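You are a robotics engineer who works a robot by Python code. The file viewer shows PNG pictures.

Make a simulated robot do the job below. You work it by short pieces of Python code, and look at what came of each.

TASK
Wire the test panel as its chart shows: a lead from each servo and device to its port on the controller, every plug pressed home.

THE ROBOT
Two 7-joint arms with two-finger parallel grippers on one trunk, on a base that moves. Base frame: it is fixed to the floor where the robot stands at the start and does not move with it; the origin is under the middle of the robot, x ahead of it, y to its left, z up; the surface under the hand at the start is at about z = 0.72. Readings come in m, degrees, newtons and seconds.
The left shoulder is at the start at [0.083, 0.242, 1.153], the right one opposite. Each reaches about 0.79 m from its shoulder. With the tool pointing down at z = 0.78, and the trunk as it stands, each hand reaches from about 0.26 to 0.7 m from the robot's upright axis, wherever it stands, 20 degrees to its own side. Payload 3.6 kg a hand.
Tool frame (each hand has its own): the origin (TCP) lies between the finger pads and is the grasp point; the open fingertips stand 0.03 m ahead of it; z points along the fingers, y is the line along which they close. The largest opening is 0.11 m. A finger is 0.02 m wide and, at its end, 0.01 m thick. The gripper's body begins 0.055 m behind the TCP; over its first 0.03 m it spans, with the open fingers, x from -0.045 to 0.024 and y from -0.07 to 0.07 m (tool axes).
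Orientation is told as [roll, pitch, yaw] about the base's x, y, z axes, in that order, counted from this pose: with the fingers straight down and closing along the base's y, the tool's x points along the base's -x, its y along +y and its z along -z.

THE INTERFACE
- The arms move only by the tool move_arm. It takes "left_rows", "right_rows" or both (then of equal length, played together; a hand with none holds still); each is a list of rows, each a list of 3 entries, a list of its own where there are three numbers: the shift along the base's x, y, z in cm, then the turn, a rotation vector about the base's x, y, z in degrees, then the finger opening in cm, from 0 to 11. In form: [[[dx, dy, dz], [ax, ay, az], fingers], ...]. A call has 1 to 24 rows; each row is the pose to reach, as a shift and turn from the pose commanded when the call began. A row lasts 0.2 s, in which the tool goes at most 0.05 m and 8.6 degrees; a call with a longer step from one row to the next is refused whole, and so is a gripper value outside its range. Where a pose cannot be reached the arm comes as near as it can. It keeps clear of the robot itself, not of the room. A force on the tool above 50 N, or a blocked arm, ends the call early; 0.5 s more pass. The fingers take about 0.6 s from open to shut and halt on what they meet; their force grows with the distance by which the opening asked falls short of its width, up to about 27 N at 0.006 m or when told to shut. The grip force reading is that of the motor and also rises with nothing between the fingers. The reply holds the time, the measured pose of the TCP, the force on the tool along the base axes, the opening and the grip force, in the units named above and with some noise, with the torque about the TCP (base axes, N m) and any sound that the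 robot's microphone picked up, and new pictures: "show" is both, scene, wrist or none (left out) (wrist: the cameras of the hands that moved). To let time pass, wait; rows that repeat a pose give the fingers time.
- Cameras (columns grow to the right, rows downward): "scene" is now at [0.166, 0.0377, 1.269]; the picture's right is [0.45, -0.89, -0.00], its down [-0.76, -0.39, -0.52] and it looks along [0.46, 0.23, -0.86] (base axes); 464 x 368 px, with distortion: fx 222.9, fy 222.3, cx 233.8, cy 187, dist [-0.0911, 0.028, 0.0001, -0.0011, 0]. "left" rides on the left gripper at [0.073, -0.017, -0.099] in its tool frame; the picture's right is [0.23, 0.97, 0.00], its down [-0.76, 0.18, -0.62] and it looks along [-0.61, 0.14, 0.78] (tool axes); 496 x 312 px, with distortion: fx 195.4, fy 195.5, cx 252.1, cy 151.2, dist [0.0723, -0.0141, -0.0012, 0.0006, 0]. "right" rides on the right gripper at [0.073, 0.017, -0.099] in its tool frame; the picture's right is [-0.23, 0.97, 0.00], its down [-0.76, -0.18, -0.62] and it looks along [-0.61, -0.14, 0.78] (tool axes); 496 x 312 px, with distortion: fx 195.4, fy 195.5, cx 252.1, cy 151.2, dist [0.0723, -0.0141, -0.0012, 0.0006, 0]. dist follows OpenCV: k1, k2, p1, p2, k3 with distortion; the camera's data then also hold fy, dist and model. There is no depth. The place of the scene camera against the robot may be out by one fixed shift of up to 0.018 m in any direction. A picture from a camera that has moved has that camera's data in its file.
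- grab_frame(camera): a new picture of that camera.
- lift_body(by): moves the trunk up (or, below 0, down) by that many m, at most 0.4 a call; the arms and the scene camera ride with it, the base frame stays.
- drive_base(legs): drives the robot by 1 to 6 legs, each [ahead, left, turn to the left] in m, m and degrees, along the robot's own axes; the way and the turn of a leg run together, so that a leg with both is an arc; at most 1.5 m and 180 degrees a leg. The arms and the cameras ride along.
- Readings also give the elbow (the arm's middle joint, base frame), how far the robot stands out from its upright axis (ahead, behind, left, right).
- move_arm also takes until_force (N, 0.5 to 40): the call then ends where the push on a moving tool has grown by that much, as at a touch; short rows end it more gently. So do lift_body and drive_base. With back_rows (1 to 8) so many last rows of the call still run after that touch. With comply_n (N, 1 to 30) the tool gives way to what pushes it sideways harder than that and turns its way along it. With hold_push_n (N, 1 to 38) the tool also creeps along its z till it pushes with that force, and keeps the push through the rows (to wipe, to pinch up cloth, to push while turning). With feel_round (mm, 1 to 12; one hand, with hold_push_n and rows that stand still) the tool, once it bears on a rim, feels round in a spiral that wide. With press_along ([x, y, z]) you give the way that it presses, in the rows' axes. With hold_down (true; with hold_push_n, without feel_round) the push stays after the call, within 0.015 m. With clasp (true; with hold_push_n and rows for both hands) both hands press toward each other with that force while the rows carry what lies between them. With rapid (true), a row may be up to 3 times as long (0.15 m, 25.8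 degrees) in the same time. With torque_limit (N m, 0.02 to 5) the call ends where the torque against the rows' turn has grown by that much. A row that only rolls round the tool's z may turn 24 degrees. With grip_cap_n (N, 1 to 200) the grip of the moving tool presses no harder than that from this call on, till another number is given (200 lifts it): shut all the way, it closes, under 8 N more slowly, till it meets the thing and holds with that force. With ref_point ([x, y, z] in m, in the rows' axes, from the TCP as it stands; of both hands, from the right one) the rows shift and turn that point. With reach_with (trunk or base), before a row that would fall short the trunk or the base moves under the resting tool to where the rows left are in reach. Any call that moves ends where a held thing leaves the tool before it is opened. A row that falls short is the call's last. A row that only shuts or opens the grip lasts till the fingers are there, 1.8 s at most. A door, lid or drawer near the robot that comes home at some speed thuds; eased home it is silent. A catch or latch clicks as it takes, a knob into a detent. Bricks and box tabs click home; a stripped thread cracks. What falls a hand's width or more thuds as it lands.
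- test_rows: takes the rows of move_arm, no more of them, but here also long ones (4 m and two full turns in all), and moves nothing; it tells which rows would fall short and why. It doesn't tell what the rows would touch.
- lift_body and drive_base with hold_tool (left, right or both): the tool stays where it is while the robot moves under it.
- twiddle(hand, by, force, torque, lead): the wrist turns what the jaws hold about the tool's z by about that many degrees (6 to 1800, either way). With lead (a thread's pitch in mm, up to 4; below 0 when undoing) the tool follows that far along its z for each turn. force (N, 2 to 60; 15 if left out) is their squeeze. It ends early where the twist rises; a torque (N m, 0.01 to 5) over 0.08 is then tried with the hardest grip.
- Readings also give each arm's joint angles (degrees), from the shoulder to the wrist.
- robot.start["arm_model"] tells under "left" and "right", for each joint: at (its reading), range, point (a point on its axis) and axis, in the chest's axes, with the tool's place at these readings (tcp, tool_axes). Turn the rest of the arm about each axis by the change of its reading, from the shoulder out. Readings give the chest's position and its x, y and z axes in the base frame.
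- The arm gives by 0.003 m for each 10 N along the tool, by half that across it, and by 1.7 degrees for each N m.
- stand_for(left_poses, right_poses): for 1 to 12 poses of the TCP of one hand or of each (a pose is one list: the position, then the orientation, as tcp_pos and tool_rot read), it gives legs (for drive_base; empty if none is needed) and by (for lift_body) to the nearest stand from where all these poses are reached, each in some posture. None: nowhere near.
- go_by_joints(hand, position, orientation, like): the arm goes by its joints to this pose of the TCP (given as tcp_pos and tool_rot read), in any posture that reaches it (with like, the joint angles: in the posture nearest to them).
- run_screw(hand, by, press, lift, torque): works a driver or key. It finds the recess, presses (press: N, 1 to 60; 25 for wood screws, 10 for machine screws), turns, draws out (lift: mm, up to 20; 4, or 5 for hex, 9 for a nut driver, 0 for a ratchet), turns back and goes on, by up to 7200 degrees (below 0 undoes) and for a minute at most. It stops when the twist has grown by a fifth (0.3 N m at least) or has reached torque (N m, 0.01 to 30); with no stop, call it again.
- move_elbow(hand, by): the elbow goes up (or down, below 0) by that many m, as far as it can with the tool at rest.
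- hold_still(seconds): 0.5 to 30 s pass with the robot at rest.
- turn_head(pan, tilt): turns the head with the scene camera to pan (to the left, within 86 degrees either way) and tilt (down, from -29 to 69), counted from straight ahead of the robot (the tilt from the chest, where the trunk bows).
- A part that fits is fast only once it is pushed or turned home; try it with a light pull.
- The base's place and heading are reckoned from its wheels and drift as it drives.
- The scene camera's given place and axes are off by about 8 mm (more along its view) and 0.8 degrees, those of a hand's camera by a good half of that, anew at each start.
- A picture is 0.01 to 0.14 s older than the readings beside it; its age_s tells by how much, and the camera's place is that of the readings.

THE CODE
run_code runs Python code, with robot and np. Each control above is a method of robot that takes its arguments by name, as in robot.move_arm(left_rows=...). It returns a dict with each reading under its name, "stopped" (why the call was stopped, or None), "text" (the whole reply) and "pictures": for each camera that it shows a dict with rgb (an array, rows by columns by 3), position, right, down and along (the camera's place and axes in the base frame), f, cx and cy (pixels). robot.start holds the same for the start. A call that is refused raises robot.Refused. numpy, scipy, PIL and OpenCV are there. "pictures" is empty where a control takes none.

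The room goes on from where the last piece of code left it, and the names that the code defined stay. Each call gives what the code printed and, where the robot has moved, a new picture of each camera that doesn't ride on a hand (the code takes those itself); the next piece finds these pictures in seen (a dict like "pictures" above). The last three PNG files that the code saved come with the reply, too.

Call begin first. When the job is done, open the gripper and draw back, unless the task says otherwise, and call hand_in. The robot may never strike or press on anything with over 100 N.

Request:
begin()

```text
The code runs in /workdir/runs/start0.
time: 0.0
left_tcp_pos: [0.3533, 0.3973, 1.0824]
left_tool_rot: [0.0, 0.0, -9.9]
left_ft_force: [-0.4, 0.5, 0.0]
left_wrist_torque: [0.01, 0.02, -0.01]
left_finger_gap: 0.1099
left_grasp_force: 0.1
left_joint angles: [80.2, 84.7, -43.8, 124.0, 163.9, -147.8, 91.5]
left_elbow: [0.1357, 0.5474, 1.1565]
right_tcp_pos: [0.4525, -0.0103, 1.0355]
right_tool_rot: [0.0, 0.0, 0.0]
right_ft_force: [-0.2, 0.7, 0.5]
right_wrist_torque: [0.0, 0.0, -0.03]
right_finger_gap: 0.1101
right_grasp_force: 0.0
right_joint angles: [114.0, 14.7, -93.0, 97.1, -111.2, 108.0, -132.6]
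right_elbow: [0.3855, -0.2922, 1.2246]
trunk travel left (down, up): [-0.269, 0.494]
robot x, y, heading: [-0.0, 0.001, -0.3]
stands out: [0.512, 0.284, 0.619, 0.347]
chest position: [0.0635, 0.0004, 1.1563]
chest axes: [[0.9842, 0.0, -0.1768], [0.0, 1.0, -0.0002], [0.1768, 0.0002, 0.9842]]
head pan, tilt: [27.0, 58.9]
at 0 s; pictures: scene
```

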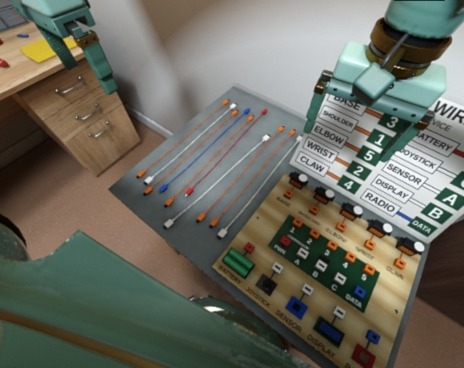

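```python
from PIL import Image
import cv2, json
print(robot.start.keys())
print(robot.start['arm_model'])
def save(p,name,s=2):
    im=Image.fromarray(np.asarray(p['rgb']).astype(np.uint8))
    im=im.resize((im.width*s,im.height*s),Image.LANCZOS); im.save(name)
r=robot.grab_frame(camera='right'); print(r.keys()); print(r['text'])
pr=r['pictures']['right']; save(pr,'r.png')
print({k:v for k,v in pr.items() if k!='rgb'})
pl=robot.grab_frame(camera='left')['pictures']['left']; save(pl,'l.png')
ps=robot.grab_frame(camera='scene')['pictures']['scene']; save(ps,'s.png',3)
print({k:v for k,v in ps.items() if k!='rgb'})
```

```text
dict_keys(['stopped', 'text', 'time', 'left_tcp_pos', 'left_tool_rot', 'left_ft_force', 'left_wrist_torque', 'left_finger_gap', 'left_grasp_force', 'left_joint angles', 'left_elbow', 'right_tcp_pos', 'right_tool_rot', 'right_ft_force', 'right_wrist_torque', 'right_finger_gap', 'right_grasp_force', 'right_joint angles', 'right_elbow', 'trunk travel left (down, up)', 'robot x, y, heading', 'stands out', 'chest position', 'chest axes', 'head pan, tilt', 'pictures', 'arm_model'])
{'left': {'at': [80.18, 84.66, -43.83, 124.01, 163.86, -147.8, 91.55], 'range': [[-66.0, 170.0], [-23.0, 147.0], [-147.0, 147.0], [2.0, 144.0], [-164.0, 164.0], [-164.0, 164.0], [-172.0, 172.0]], 'point': [[0.0194, 0.1735, 0.0002], [0.0194, 0.2415, 0.0002], [0.0279, 0.3347, -0.0012], [0.0713, 0.5503, 0.0127], [0.1432, 0.517, 0.0681], [0.2634, 0.3975, 0.1662], [0.2731, 0.3975, 0.1121]], 'axis': [[0.0, -1.0, -0.0002], [0.17, -0.0002, 0.9854], [-0.0916, -0.9957, 0.0156], [0.5901, -0.0669, -0.8045], [-0.6137, 0.6103, -0.5009], [-0.9241, 0.171, 0.3419], [-0.1771, -0.0001, 0.9842]], 'slides': [False, False, False, False, False, False, False], 'tcp': [0.297, 0.3975, -0.0208], 'tool_axes':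 [[-0.9697, 0.1709, -0.1745], [0.1682, 0.9853, 0.0304], [0.1771, 0.0001, -0.9842]]}, 'right': {'at': [113.99, 14.71, -93.0, 97.08, -111.2, 107.98, -132.63], 'range': [[-66.0, 170.0], [-23.0, 147.0], [-147.0, 147.0], [2.0, 144.0], [-164.0, 164.0], [-164.0, 164.0], [-172.0, 172.0]], 'point': [[0.0194, -0.1739, 0.0002], [0.0194, -0.2419, 0.0001], [0.1021, -0.2657, 0.037], [0.3024, -0.293, 0.1246], [0.342, -0.2057, 0.1368], [0.3698, -0.0118, 0.1381], [0.3795, -0.0118, 0.084]], 'axis': [[0.0, -1.0, -0.0002], [0.407, 0.0002, -0.9134], [0.8835, -0.254, 0.3936], [-0.3943, 0.0504, 0.9176], [0.1421, 0.9898, 0.0067], [-0.5384, 0.5867, -0.6049], [0.1769, 0.0002, -0.9842]], 'slides': [False, False, False, False, False, False, False], 'tcp': [0.4034, -0.0118, -0.0489], 'tool_axes': [[-0.9842, 0.0001, -0.1769], [0.0001, 1.0, 0.0002], [0.1769, 0.0002, -0.9842]]}}
dict_keys(['stopped', 'text', 'taken', 'pictures'])
taken
{'position': array([0.3784, 0.005 , 1.1337]), 'right': array([ 2.287e-01,  9.735e-01, -3.000e-04]), 'down': array([ 0.7615, -0.1788,  0.623 ]), 'along': array([ 0.6064, -0.1427, -0.7823]), 'f': 195.4, 'cx': 252.1, 'cy': 151.2, 'fy': 195.5, 'dist': array([ 0.0723, -0.0141, -0.0012,  0.0006,  0.    ]), 'model': 'radial', 'age_s': 0.116}
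{'position': array([0.166 , 0.0377, 1.269 ]), 'right': array([ 4.537e-01, -8.912e-01, -1.000e-04]), 'down': array([-0.7637, -0.3887, -0.5155]), 'along': array([ 0.4594,  0.2339, -0.8569]), 'f': 222.9, 'cx': 233.8, 'cy': 187.0, 'fy': 222.3, 'dist': array([-0.0911,  0.028 ,  0.0001, -0.0011,  0.    ]), 'model': 'radial', 'age_s': 0.092}
at 0 s; pictures: r.png, l.png, s.png
```

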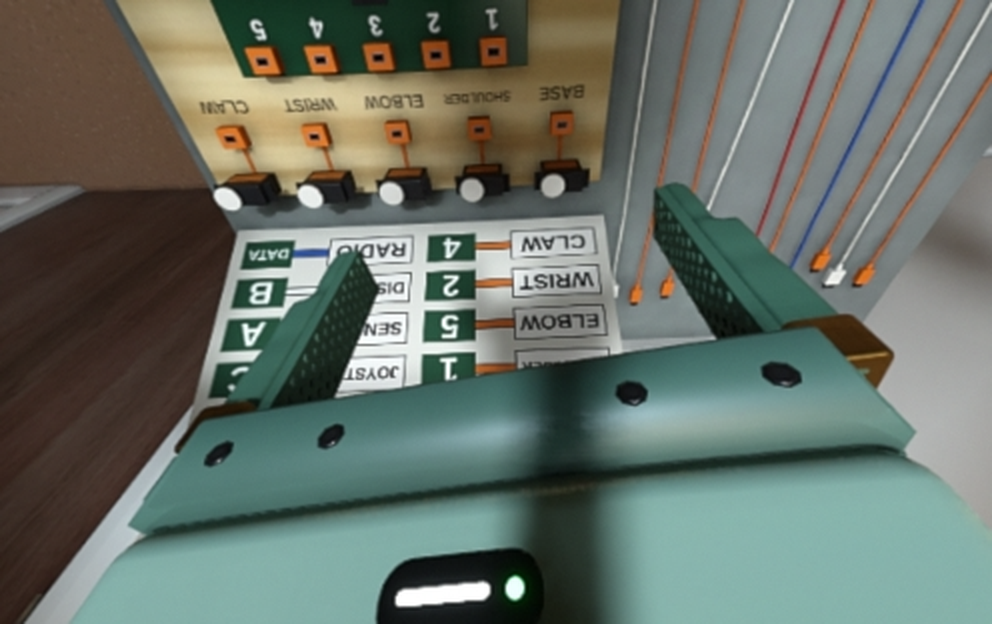

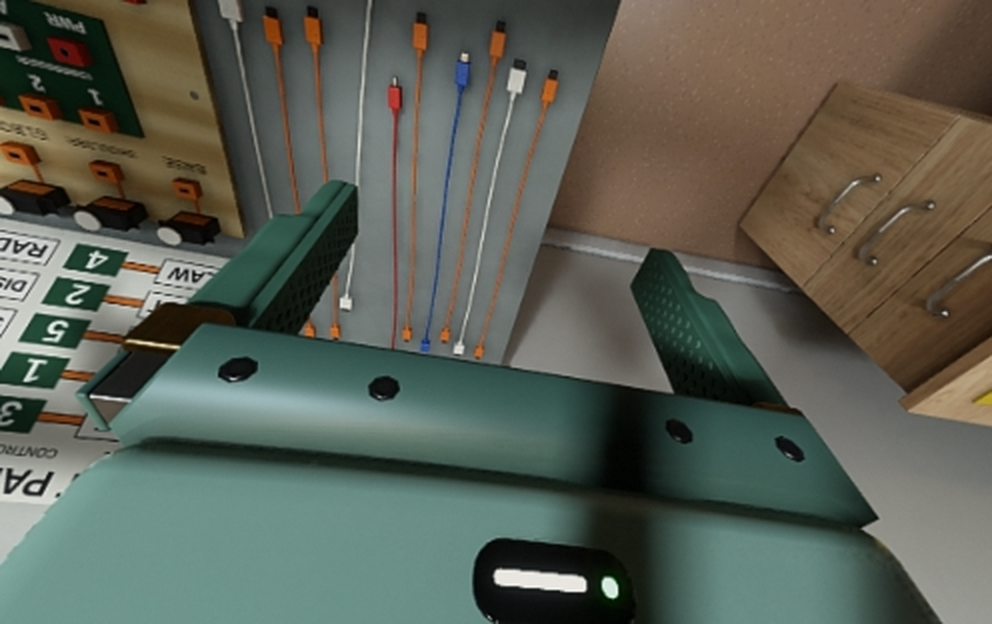

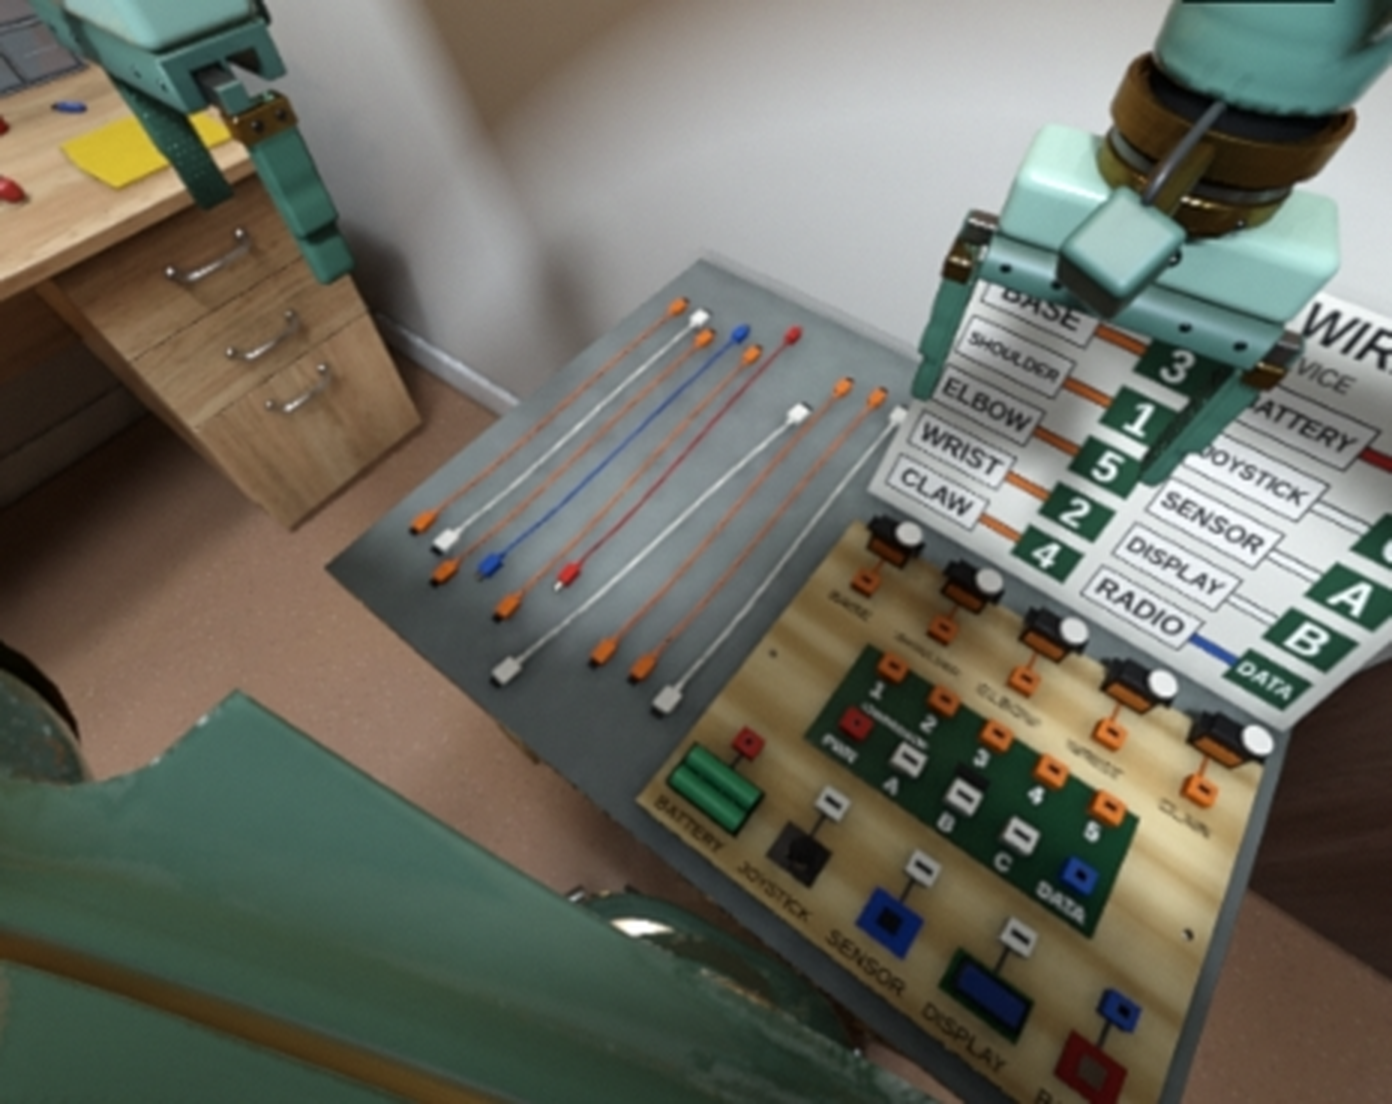

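```python
from scipy.spatial.transform import Rotation as Rot
def camR(p):
    R=np.array([p['right'],p['down'],p['along']],float)  # rows
    u,s,vt=np.linalg.svd(R); return u@vt
def Kof(p): return np.array([[p['f'],0,p['cx']],[0,p['fy'],p['cy']],[0,0,1.]])
def proj(p,P):
    P=np.atleast_2d(P).astype(float); c=(P-p['position'])@camR(p).T
    x=c[:,0]/c[:,2]; y=c[:,1]/c[:,2]; k1,k2,p1,p2,k3=p['dist']
    r2=x*x+y*y; d=1+k1*r2+k2*r2*r2+k3*r2**3
    xd=x*d+2*p1*x*y+p2*(r2+2*x*x); yd=y*d+p1*(r2+2*y*y)+2*p2*x*y
    o=np.stack([p['f']*xd+p['cx'],p['fy']*yd+p['cy']],1)
    o[(c[:,2]<=0.005)|(r2>4)]=-1e4
    return o
def ray(p,uv):
    uv=np.atleast_2d(uv).astype(float)
    n=cv2.undistortPointsIter(uv.reshape(-1,1,2),Kof(p),np.array(p['dist'],float),None,None,(3,50,1e-9)).reshape(-1,2)
    d=np.c_[n,np.ones(len(n))]@camR(p); return d/np.linalg.norm(d,axis=1,keepdims=True)
def onz(p,uv,z):
    d=ray(p,uv); t=(z-p['position'][2])/d[:,2]; return p['position']+d*t[:,None]
def ortho(p,z,xr,yr,res=0.0005,grid=0.05):
    xs=np.arange(xr[1],xr[0],-res); ys=np.arange(yr[1],yr[0],-res)
    X,Y=np.meshgrid(xs,ys,indexing='ij')
    uv=proj(p,np.c_[X.ravel(),Y.ravel(),np.full(X.size,z)]).reshape(X.shape+(2,)).astype(np.float32)
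    im=cv2.remap(np.asarray(p['rgb']).astype(np.uint8),uv[...,0],uv[...,1],cv2.INTER_CUBIC)
    if grid:
        for x in np.arange(np.ceil(xr[0]/grid)*grid,xr[1],grid):
            r=int(round((xr[1]-x)/res)); cv2.line(im,(0,r),(12,r),(255,255,0),1); cv2.putText(im,'%.2f'%x,(14,r+4),0,0.4,(255,255,0),1)
            for y in np.arange(np.ceil(yr[0]/grid)*grid,yr[1],grid):
                c=int(round((yr[1]-y)/res)); cv2.drawMarker(im,(c,r),(255,0,255),cv2.MARKER_CROSS,5,1)
        for y in np.arange(np.ceil(yr[0]/grid)*grid,yr[1],grid):
            c=int(round((yr[1]-y)/res)); cv2.line(im,(c,0),(c,12),(255,255,0),1); cv2.putText(im,'%.2f'%y,(c-14,24),0,0.4,(255,255,0),1)
    return im
def sv(im,name): Image.fromarray(im).save(name)
sv(ortho(ps,0.73,(0.1,0.75),(-0.35,0.5),0.0007),'o.png')
r=robot.turn_head(pan=0,tilt=40); p=r['pictures']['scene']; save(p,'s.png',3)
```

```text
at 1 s; pictures: scene, o.png, s.png
```

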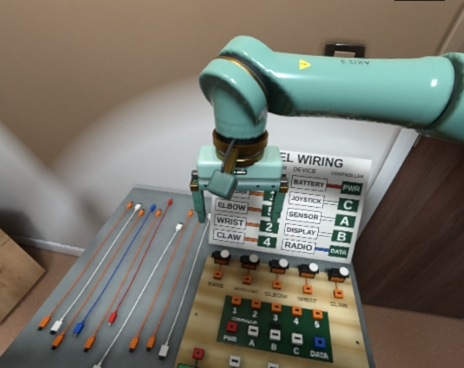

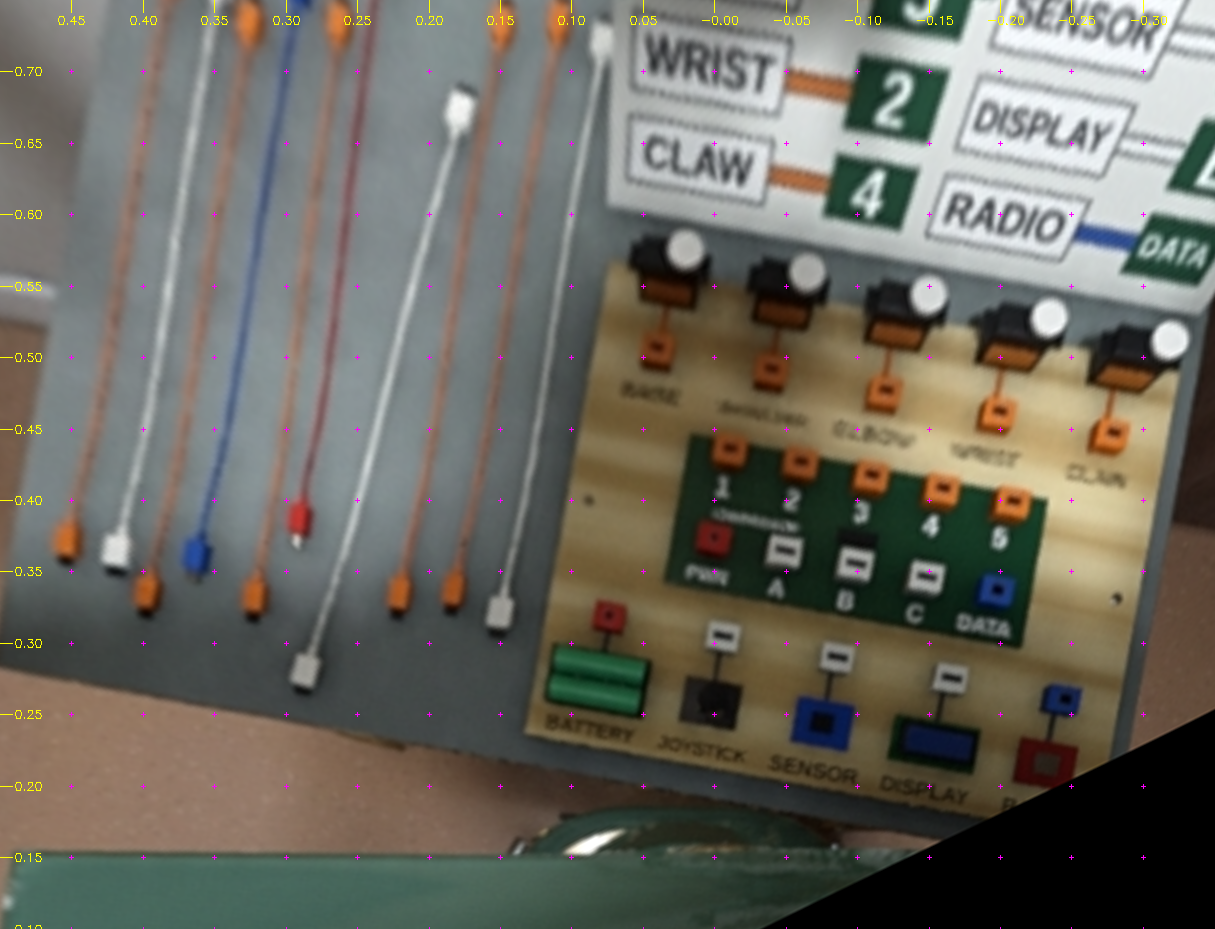

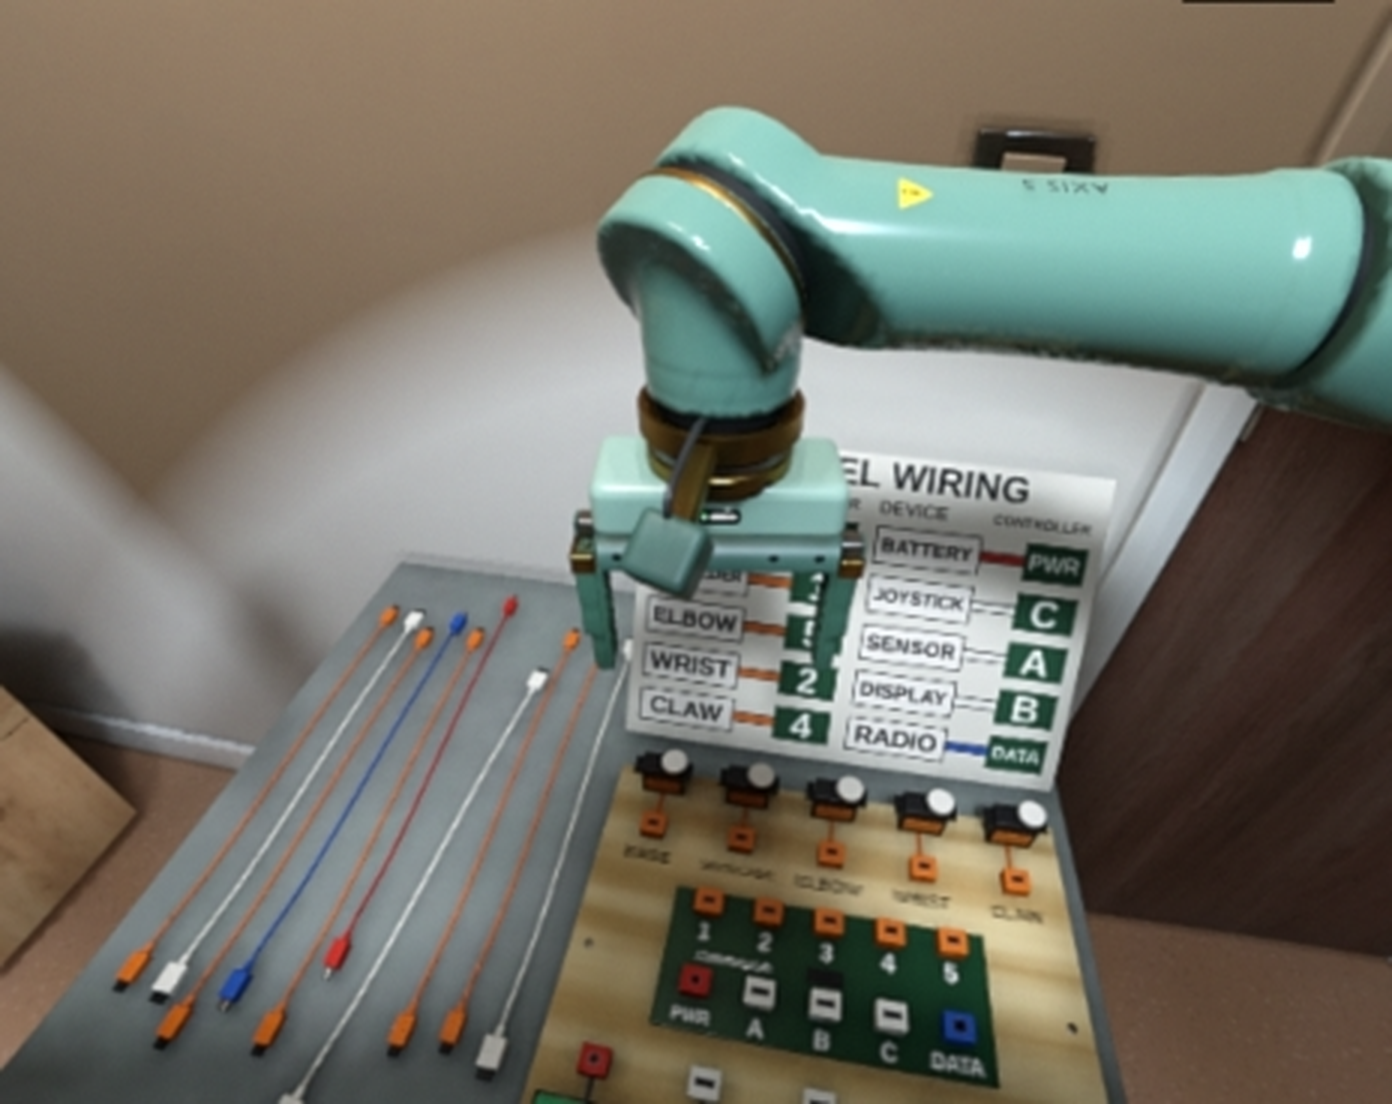

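```python
R0=np.diag([-1.,1,-1])
def rpy2R(rpy): return Rot.from_euler('xyz',rpy,degrees=True).as_matrix()@R0
def R2rpy(R): return Rot.from_matrix(R@R0).as_euler('xyz',degrees=True)
def RV(v): return Rot.from_rotvec(np.radians(np.array(v,float))).as_matrix()
def rv(R): return np.degrees(Rot.from_matrix(R).as_rotvec())
S={'last':r}
GAP={'left':11.,'right':11.}
def upd(r):
    if 'left_tcp_pos' in r: S['last']=r
    return r
def pose(h,r=None):
    r=r or S['last']; return np.array(r[h+'_tcp_pos'],float), rpy2R(r[h+'_tool_rot'])
def mkrows(h,P,R,gap,step=0.04,astep=7.5,n=None):
    p0,Rc=pose(h); d=np.array(P,float)-p0; w=rv(R@Rc.T)
    m=int(max(1,np.ceil(np.linalg.norm(d)/step),np.ceil(np.linalg.norm(w)/astep)))
    if n: m=max(m,n)
    return [[list(d*100*(i+1)/m),list(w*(i+1)/m),float(gap)] for i in range(m)]
def st(h=None,r=None):
    r=r or S['last']
    for k in ([h] if h else ['left','right']):
        print(k,np.round(r[k+'_tcp_pos'],4),np.round(r[k+'_tool_rot'],1),'F',r[k+'_ft_force'],'gap',r[k+'_finger_gap'],'g',r[k+'_grasp_force'],'J',np.round(r[k+'_joint angles']).astype(int).tolist(),'elb',np.round(r[k+'_elbow'],2),'t',r['time'],r['stopped'] or '')
print(r['text'])
t=robot.test_rows(left_rows=mkrows('left',[0.40,0.27,0.82],rpy2R([0,0,-10]),11)); print(t['text'])
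```

```text
time: 1.3
left_tcp_pos: [0.3533, 0.3973, 1.0824]
left_tool_rot: [0.0, 0.0, -9.9]
left_ft_force: [0.3, -0.1, -0.8]
left_wrist_torque: [-0.01, 0.0, 0.02]
left_finger_gap: 0.1099
left_grasp_force: 0.0
left_joint angles: [80.2, 84.7, -43.8, 124.0, 163.9, -147.8, 91.5]
left_elbow: [0.1357, 0.5474, 1.1565]
right_tcp_pos: [0.4525, -0.0103, 1.0355]
right_tool_rot: [0.0, 0.0, 0.0]
right_ft_force: [-0.3, 1.5, 0.9]
right_wrist_torque: [0.0, 0.02, 0.02]
right_finger_gap: 0.1101
right_grasp_force: 0.0
right_joint angles: [114.0, 14.7, -93.0, 97.1, -111.2, 108.0, -132.6]
right_elbow: [0.3855, -0.2922, 1.2246]
trunk travel left (down, up): [-0.269, 0.494]
robot x, y, heading: [-0.0, 0.001, -0.3]
stands out: [0.512, 0.284, 0.619, 0.347]
chest position: [0.0635, 0.0004, 1.1563]
chest axes: [[0.9842, 0.0, -0.1768], [0.0, 1.0, -0.0002], [0.1768, 0.0002, 0.9842]]
head pan, tilt: [-0.1, 40.1]
every row is in reach
at 1 s; pictures: scene
```

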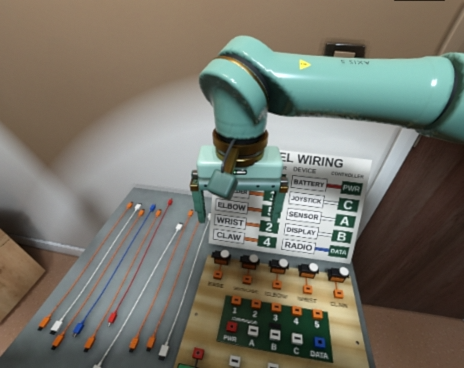

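```python
def go(h,P,R,gap=None,step=0.04,astep=7.5,n=None,**kw):
    if gap is None: gap=GAP[h]
    rows=mkrows(h,P,R,gap,step,astep,n)
    if len(rows)>24:
        p0,Rc=pose(h); 
        go(h,(p0+np.array(P))/2,RV(rv(R@Rc.T)/2)@Rc,gap,step,astep,None,**kw)
        return go(h,P,R,gap,step,astep,None,**kw)
    r=upd(robot.move_arm(**{h+'_rows':rows},**kw)); GAP[h]=gap
    if r['stopped']: print('STOPPED',r['stopped'])
    return r
LOG=[]
def snap(c,tag=''):
    p=robot.grab_frame(camera=c)['pictures'][c]; p['tag']=tag; p['cam']=c; p['st']={k:v for k,v in S['last'].items() if k!='pictures'}
    LOG.append(p); return p
r=go('left',[0.36,0.29,0.82],rpy2R([0,15,-10])); print(r['text'])
p=snap('left'); save(p,'l.png',3)
```

```text
time: 3.5
left_tcp_pos: [0.3595, 0.2887, 0.8198]
left_tool_rot: [0.1, 15.3, -9.8]
left_ft_force: [0.7, 0.2, 0.5]
left_wrist_torque: [-0.01, 0.02, 0.02]
left_finger_gap: 0.1099
left_grasp_force: 0.0
left_joint angles: [49.4, 58.1, -58.1, 118.2, 116.9, -125.8, 88.2]
left_elbow: [0.2132, 0.4942, 1.0202]
right_tcp_pos: [0.4524, -0.0098, 1.0357]
right_tool_rot: [0.0, 0.0, 0.0]
right_ft_force: [-1.0, 0.1, 0.4]
right_wrist_torque: [0.0, 0.0, 0.02]
right_finger_gap: 0.1101
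right_grasp_force: 0.2
right_joint angles: [113.9, 14.6, -93.0, 97.0, -111.2, 107.9, -132.7]
right_elbow: [0.3847, -0.2922, 1.2256]
left joints allow a turn about the tool's z of: [280.0, -90.0]
trunk travel left (down, up): [-0.269, 0.494]
robot x, y, heading: [-0.0, 0.001, -0.3]
stands out: [0.512, 0.284, 0.568, 0.347]
chest position: [0.0631, 0.0004, 1.1567]
chest axes: [[0.9844, 0.0, -0.1762], [0.0, 1.0, -0.0002], [0.1762, 0.0002, 0.9844]]
head pan, tilt: [-0.1, 40.1]
at 3 s; pictures: scene, l.png
```

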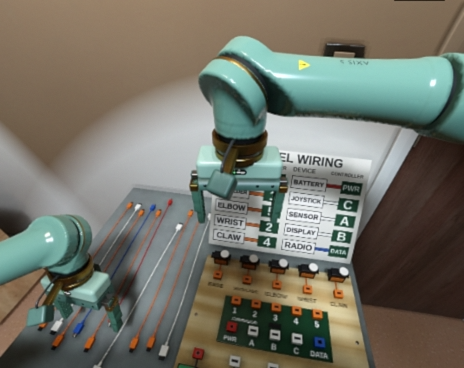

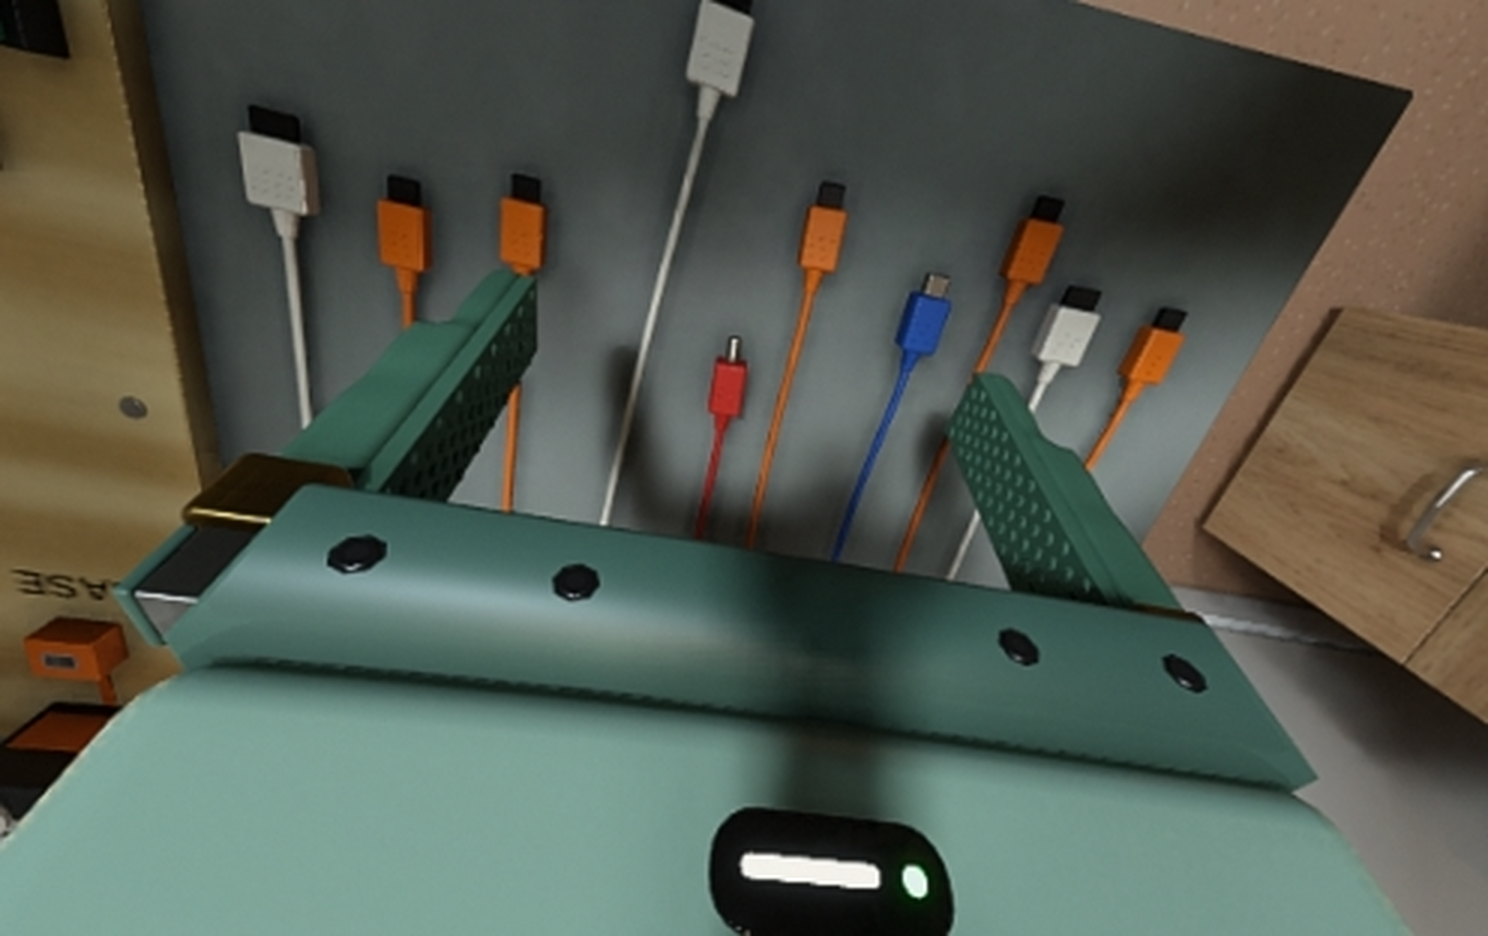

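```python
r=go('right',[0.40,-0.10,0.92],rpy2R([0,20,-10])); st('right')
p=snap('right'); save(p,'r1.png',3)
r=go('right',[0.37,-0.10,0.82],rpy2R([0,20,-10])); st('right')
p=snap('right'); save(p,'r2.png',3)
r=robot.turn_head(pan=0,tilt=55); upd(r); save(r['pictures']['scene'],'s.png',3)
```

```text
right [ 0.3997 -0.0996  0.9199] [ -0.1  20.  -10.2] F [-0.5, -0.3, -0.3] gap 0.1101 g 0.1 J [98, 31, -97, 106, -106, 102, -128] elb [ 0.36 -0.38  1.14] t 4.7 
right [ 0.371  -0.1014  0.8196] [ -0.1  20.1 -10. ] F [-1.7, 0.6, 0.2] gap 0.1101 g 0.1 J [86, 31, -102, 107, -114, 92, -123] elb [ 0.36 -0.38  1.08] t 5.8
at 7 s; pictures: scene, r1.png, r2.png, s.png
```

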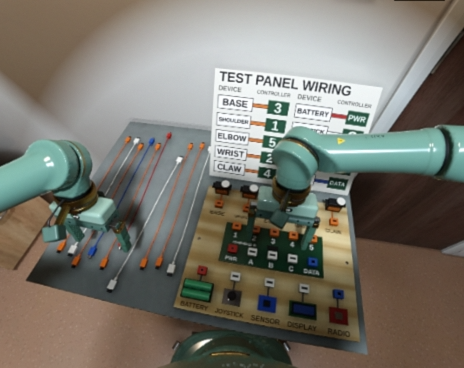

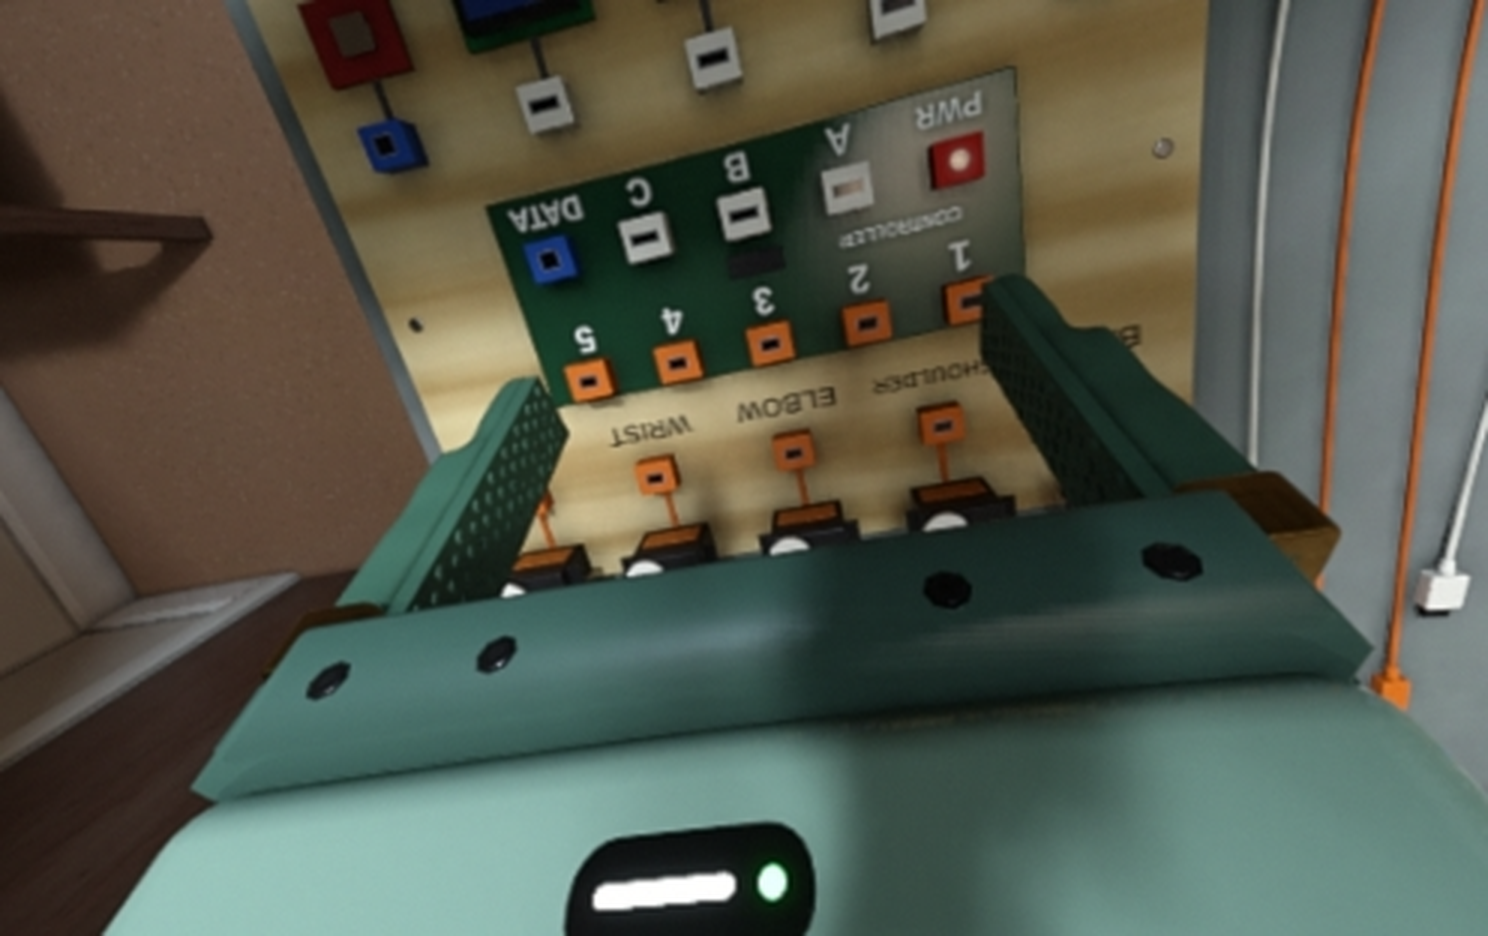

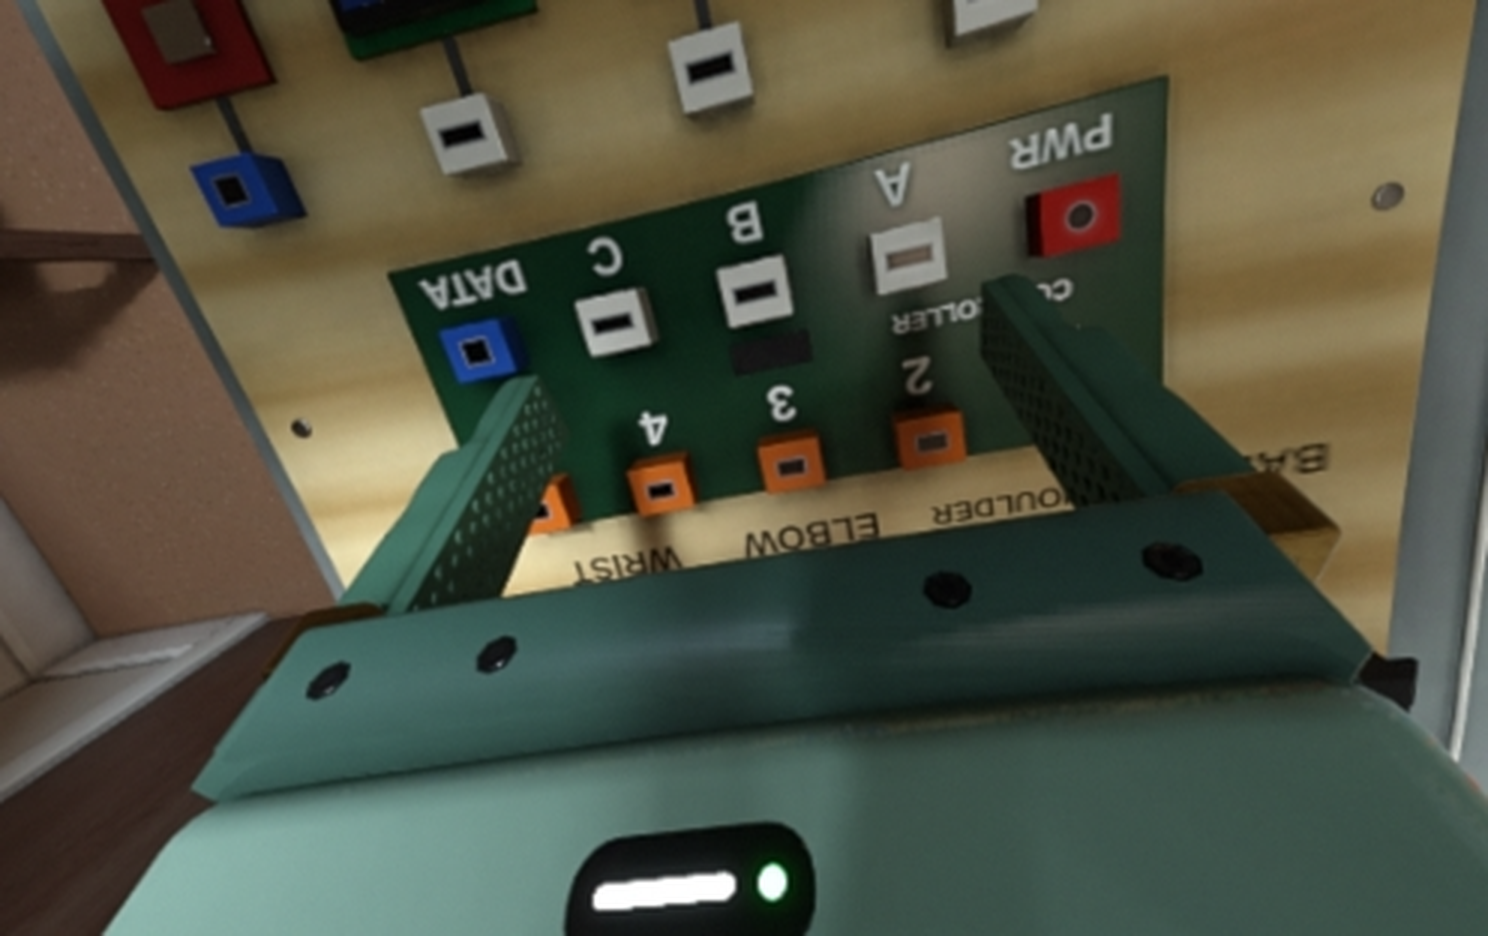

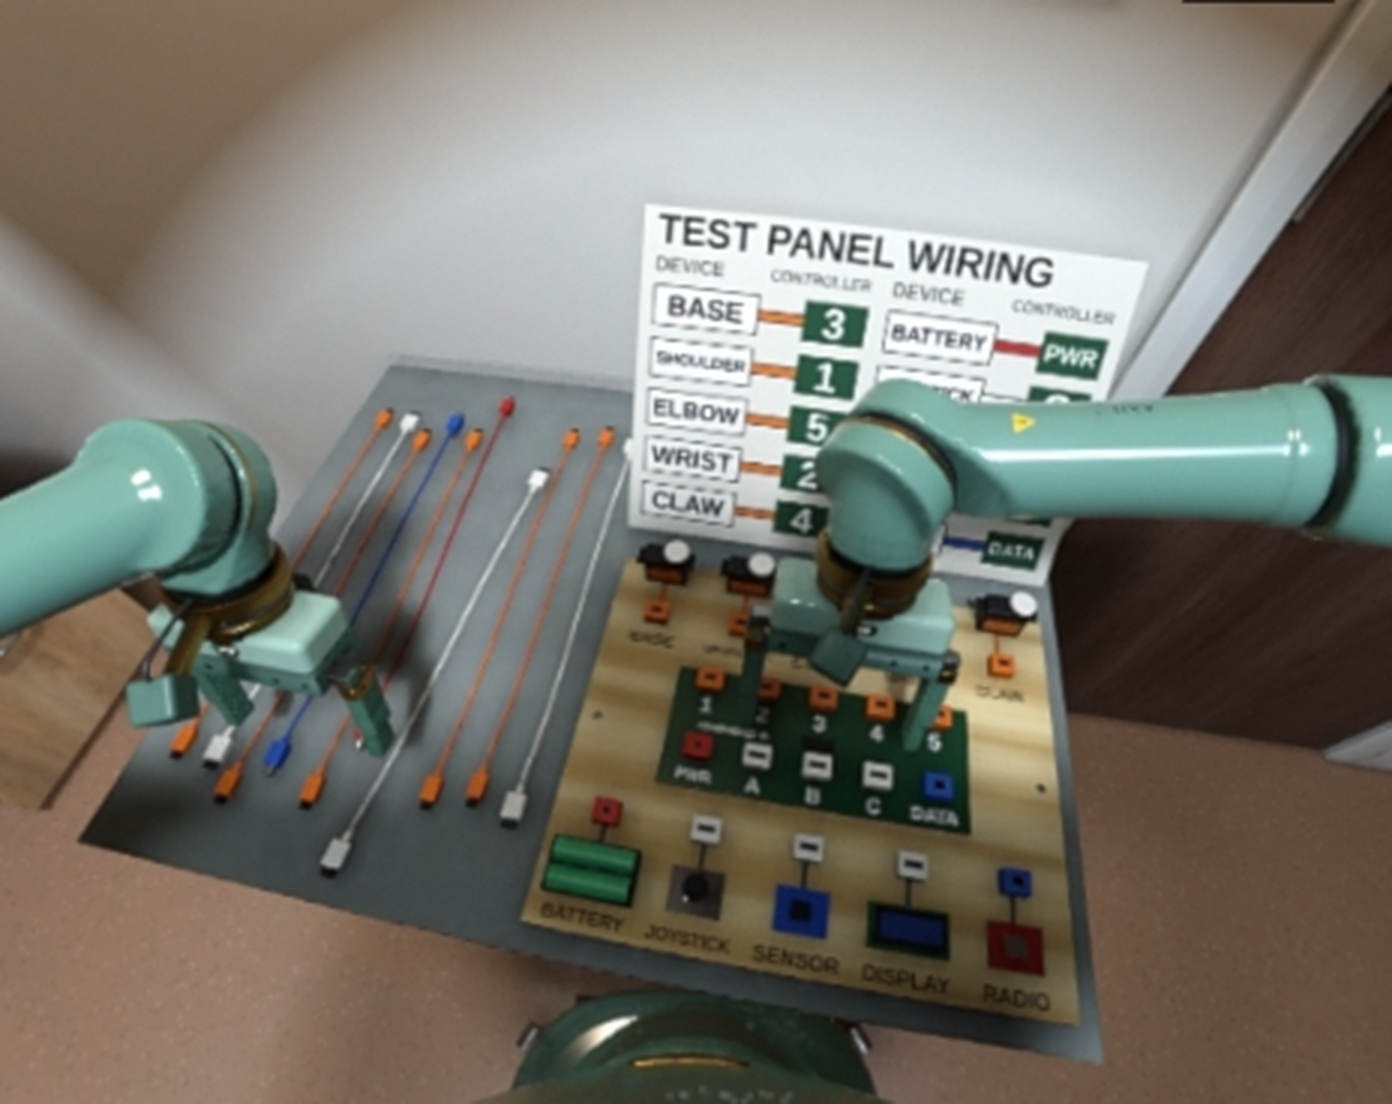

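```python
def settle(h,n=2):
    return upd(robot.move_arm(**{h+'_rows':[[[0,0,0],[0,0,0],GAP[h]]]*n}))
CAL=[]
views=[([0.37,-0.10,0.84],[0,20,-10]),([0.33,-0.10,0.84],[0,20,-10]),([0.33,-0.18,0.83],[0,15,-10]),([0.36,0.0,0.83],[0,15,-10]),
([0.45,-0.02,0.83],[0,10,-10]),([0.44,-0.20,0.83],[0,10,-10]),([0.38,-0.10,0.90],[0,25,-10]),([0.36,-0.08,0.86],[0,0,-10]),
([0.38,-0.10,0.85],[0,20,30]),([0.38,-0.12,0.85],[0,20,-50]),([0.38,-0.14,0.85],[0,20,-90]),([0.38,-0.10,0.84],[0,0,-90]),([0.38,-0.10,0.85],[15,10,-50]),([0.38,-0.10,0.85],[-15,15,-10])]
ims=[]
for P,e in views:
    t=robot.test_rows(right_rows=mkrows('right',P,rpy2R(e),11))
    if 'every row' not in t['text']: print(P,e,t['text']); continue
    go('right',P,rpy2R(e)); settle('right'); st('right')
    p=snap('right','cal'); CAL.append(p); ims.append(np.asarray(p['rgb']))
def tile(ims,nc):
    ims=list(ims)
    while len(ims)%nc: ims.append(np.zeros_like(ims[0]))
    return np.vstack([np.hstack(ims[i:i+nc]) for i in range(0,len(ims),nc)]).astype(np.uint8)
sv(tile(ims,3),'t.png')
```

```text
right [ 0.3683 -0.0995  0.8424] [-0.1 19.8 -9.6] F [-0.2, -1.2, 0.4] gap 0.1101 g 0.0 J [89, 32, -101, 109, -113, 93, -123] elb [ 0.36 -0.38  1.09] t 8.0 
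right [ 0.3326 -0.1008  0.84  ] [  0.2  20.1 -10. ] F [0.2, 0.0, 0.2] gap 0.1101 g 0.1 J [86, 34, -100, 117, -117, 93, -116] elb [ 0.35 -0.39  1.08] t 9.3 
right [ 0.3292 -0.1796  0.8289] [  0.   15.1 -10.2] F [-1.0, -0.1, -0.6] gap 0.1101 g 0.0 J [88, 48, -105, 125, -122, 90, -120] elb [ 0.3  -0.46  1.1 ] t 10.8 
right [ 0.3595 -0.0015  0.8262] [  0.   15.1 -10.2] F [-0.2, -0.3, -0.7] gap 0.1101 g 0.2 J [85, 15, -100, 102, -120, 93, -110] elb [ 0.38 -0.29  1.07] t 12.9 
right [ 0.4518 -0.0178  0.8312] [ 0.   9.8 -9.7] F [-0.5, -0.2, -0.3] gap 0.1101 g 0.1 J [90, 14, -100, 88, -118, 93, -124] elb [ 0.39 -0.29  1.09] t 14.5 
right [ 0.4378 -0.2011  0.8322] [  0.1  10.3 -10.1] F [-0.8, -0.5, 0.9] gap 0.1101 g 0.0 J [92, 44, -104, 105, -118, 90, -136] elb [ 0.32 -0.44  1.11] t 16.5 
right [ 0.3792 -0.099   0.9012] [ -0.2  24.9 -10. ] F [0.6, 0.3, 0.8] gap 0.1101 g 0.1 J [94, 32, -97, 107, -104, 102, -129] elb [ 0.36 -0.38  1.12] t 18.2 
right [ 0.3612 -0.0794  0.8596] [-0.2 -0.1 -9.9] F [-0.2, -1.0, -0.1] gap 0.1101 g 0.1 J [94, 28, -105, 123, -133, 94, -100] elb [ 0.37 -0.36  1.11] t 19.9 
right [ 0.3799 -0.1024  0.8488] [ 0.2 20.1 30. ] F [-0.1, 0.1, 0.0] gap 0.1101 g 0.1 J [99, 22, -111, 105, -111, 98, -160] elb [ 0.38 -0.33  1.13] t 22.0 
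right [ 0.3809 -0.1199  0.8513] [  0.   19.9 -50.1] F [0.4, -0.1, -0.3] gap 0.1101 g 0.0 J [84, 44, -95, 116, -114, 84, -84] elb [ 0.32 -0.43  1.08] t 25.1 
right [ 0.3794 -0.1384  0.8502] [  0.   20.1 -89.9] F [-0.7, 0.0, -0.3] gap 0.1101 g 0.0 J [76, 53, -88, 127, -128, 77, -39] elb [ 0.28 -0.47  1.06] t 27.3 
right [ 0.3813 -0.101   0.8389] [  0.3  -0.4 -90.1] F [-0.2, 0.0, 0.8] gap 0.1101 g 0.0 J [85, 32, -98, 120, -140, 100, -30] elb [ 0.35 -0.39  1.08] t 28.8 
right [ 0.3782 -0.099   0.8505] [ 14.8  10.2 -50. ] F [0.2, -1.1, 0.6] gap 0.1101 g 0.0 J [84, 44, -99, 128, -137, 76, -62] elb [ 0.32 -0.44  1.08] t 30.9 
right [ 0.3814 -0.0998  0.8502] [-15.1  15.3  -9.8] F [-0.5, -0.5, 0.4] gap 0.1101 g 0.2 J [100, 20, -113, 104, -110, 99, -121] elb [ 0.38 -0.32  1.14] t 33.4
at 33 s; pictures: scene, t.png
```

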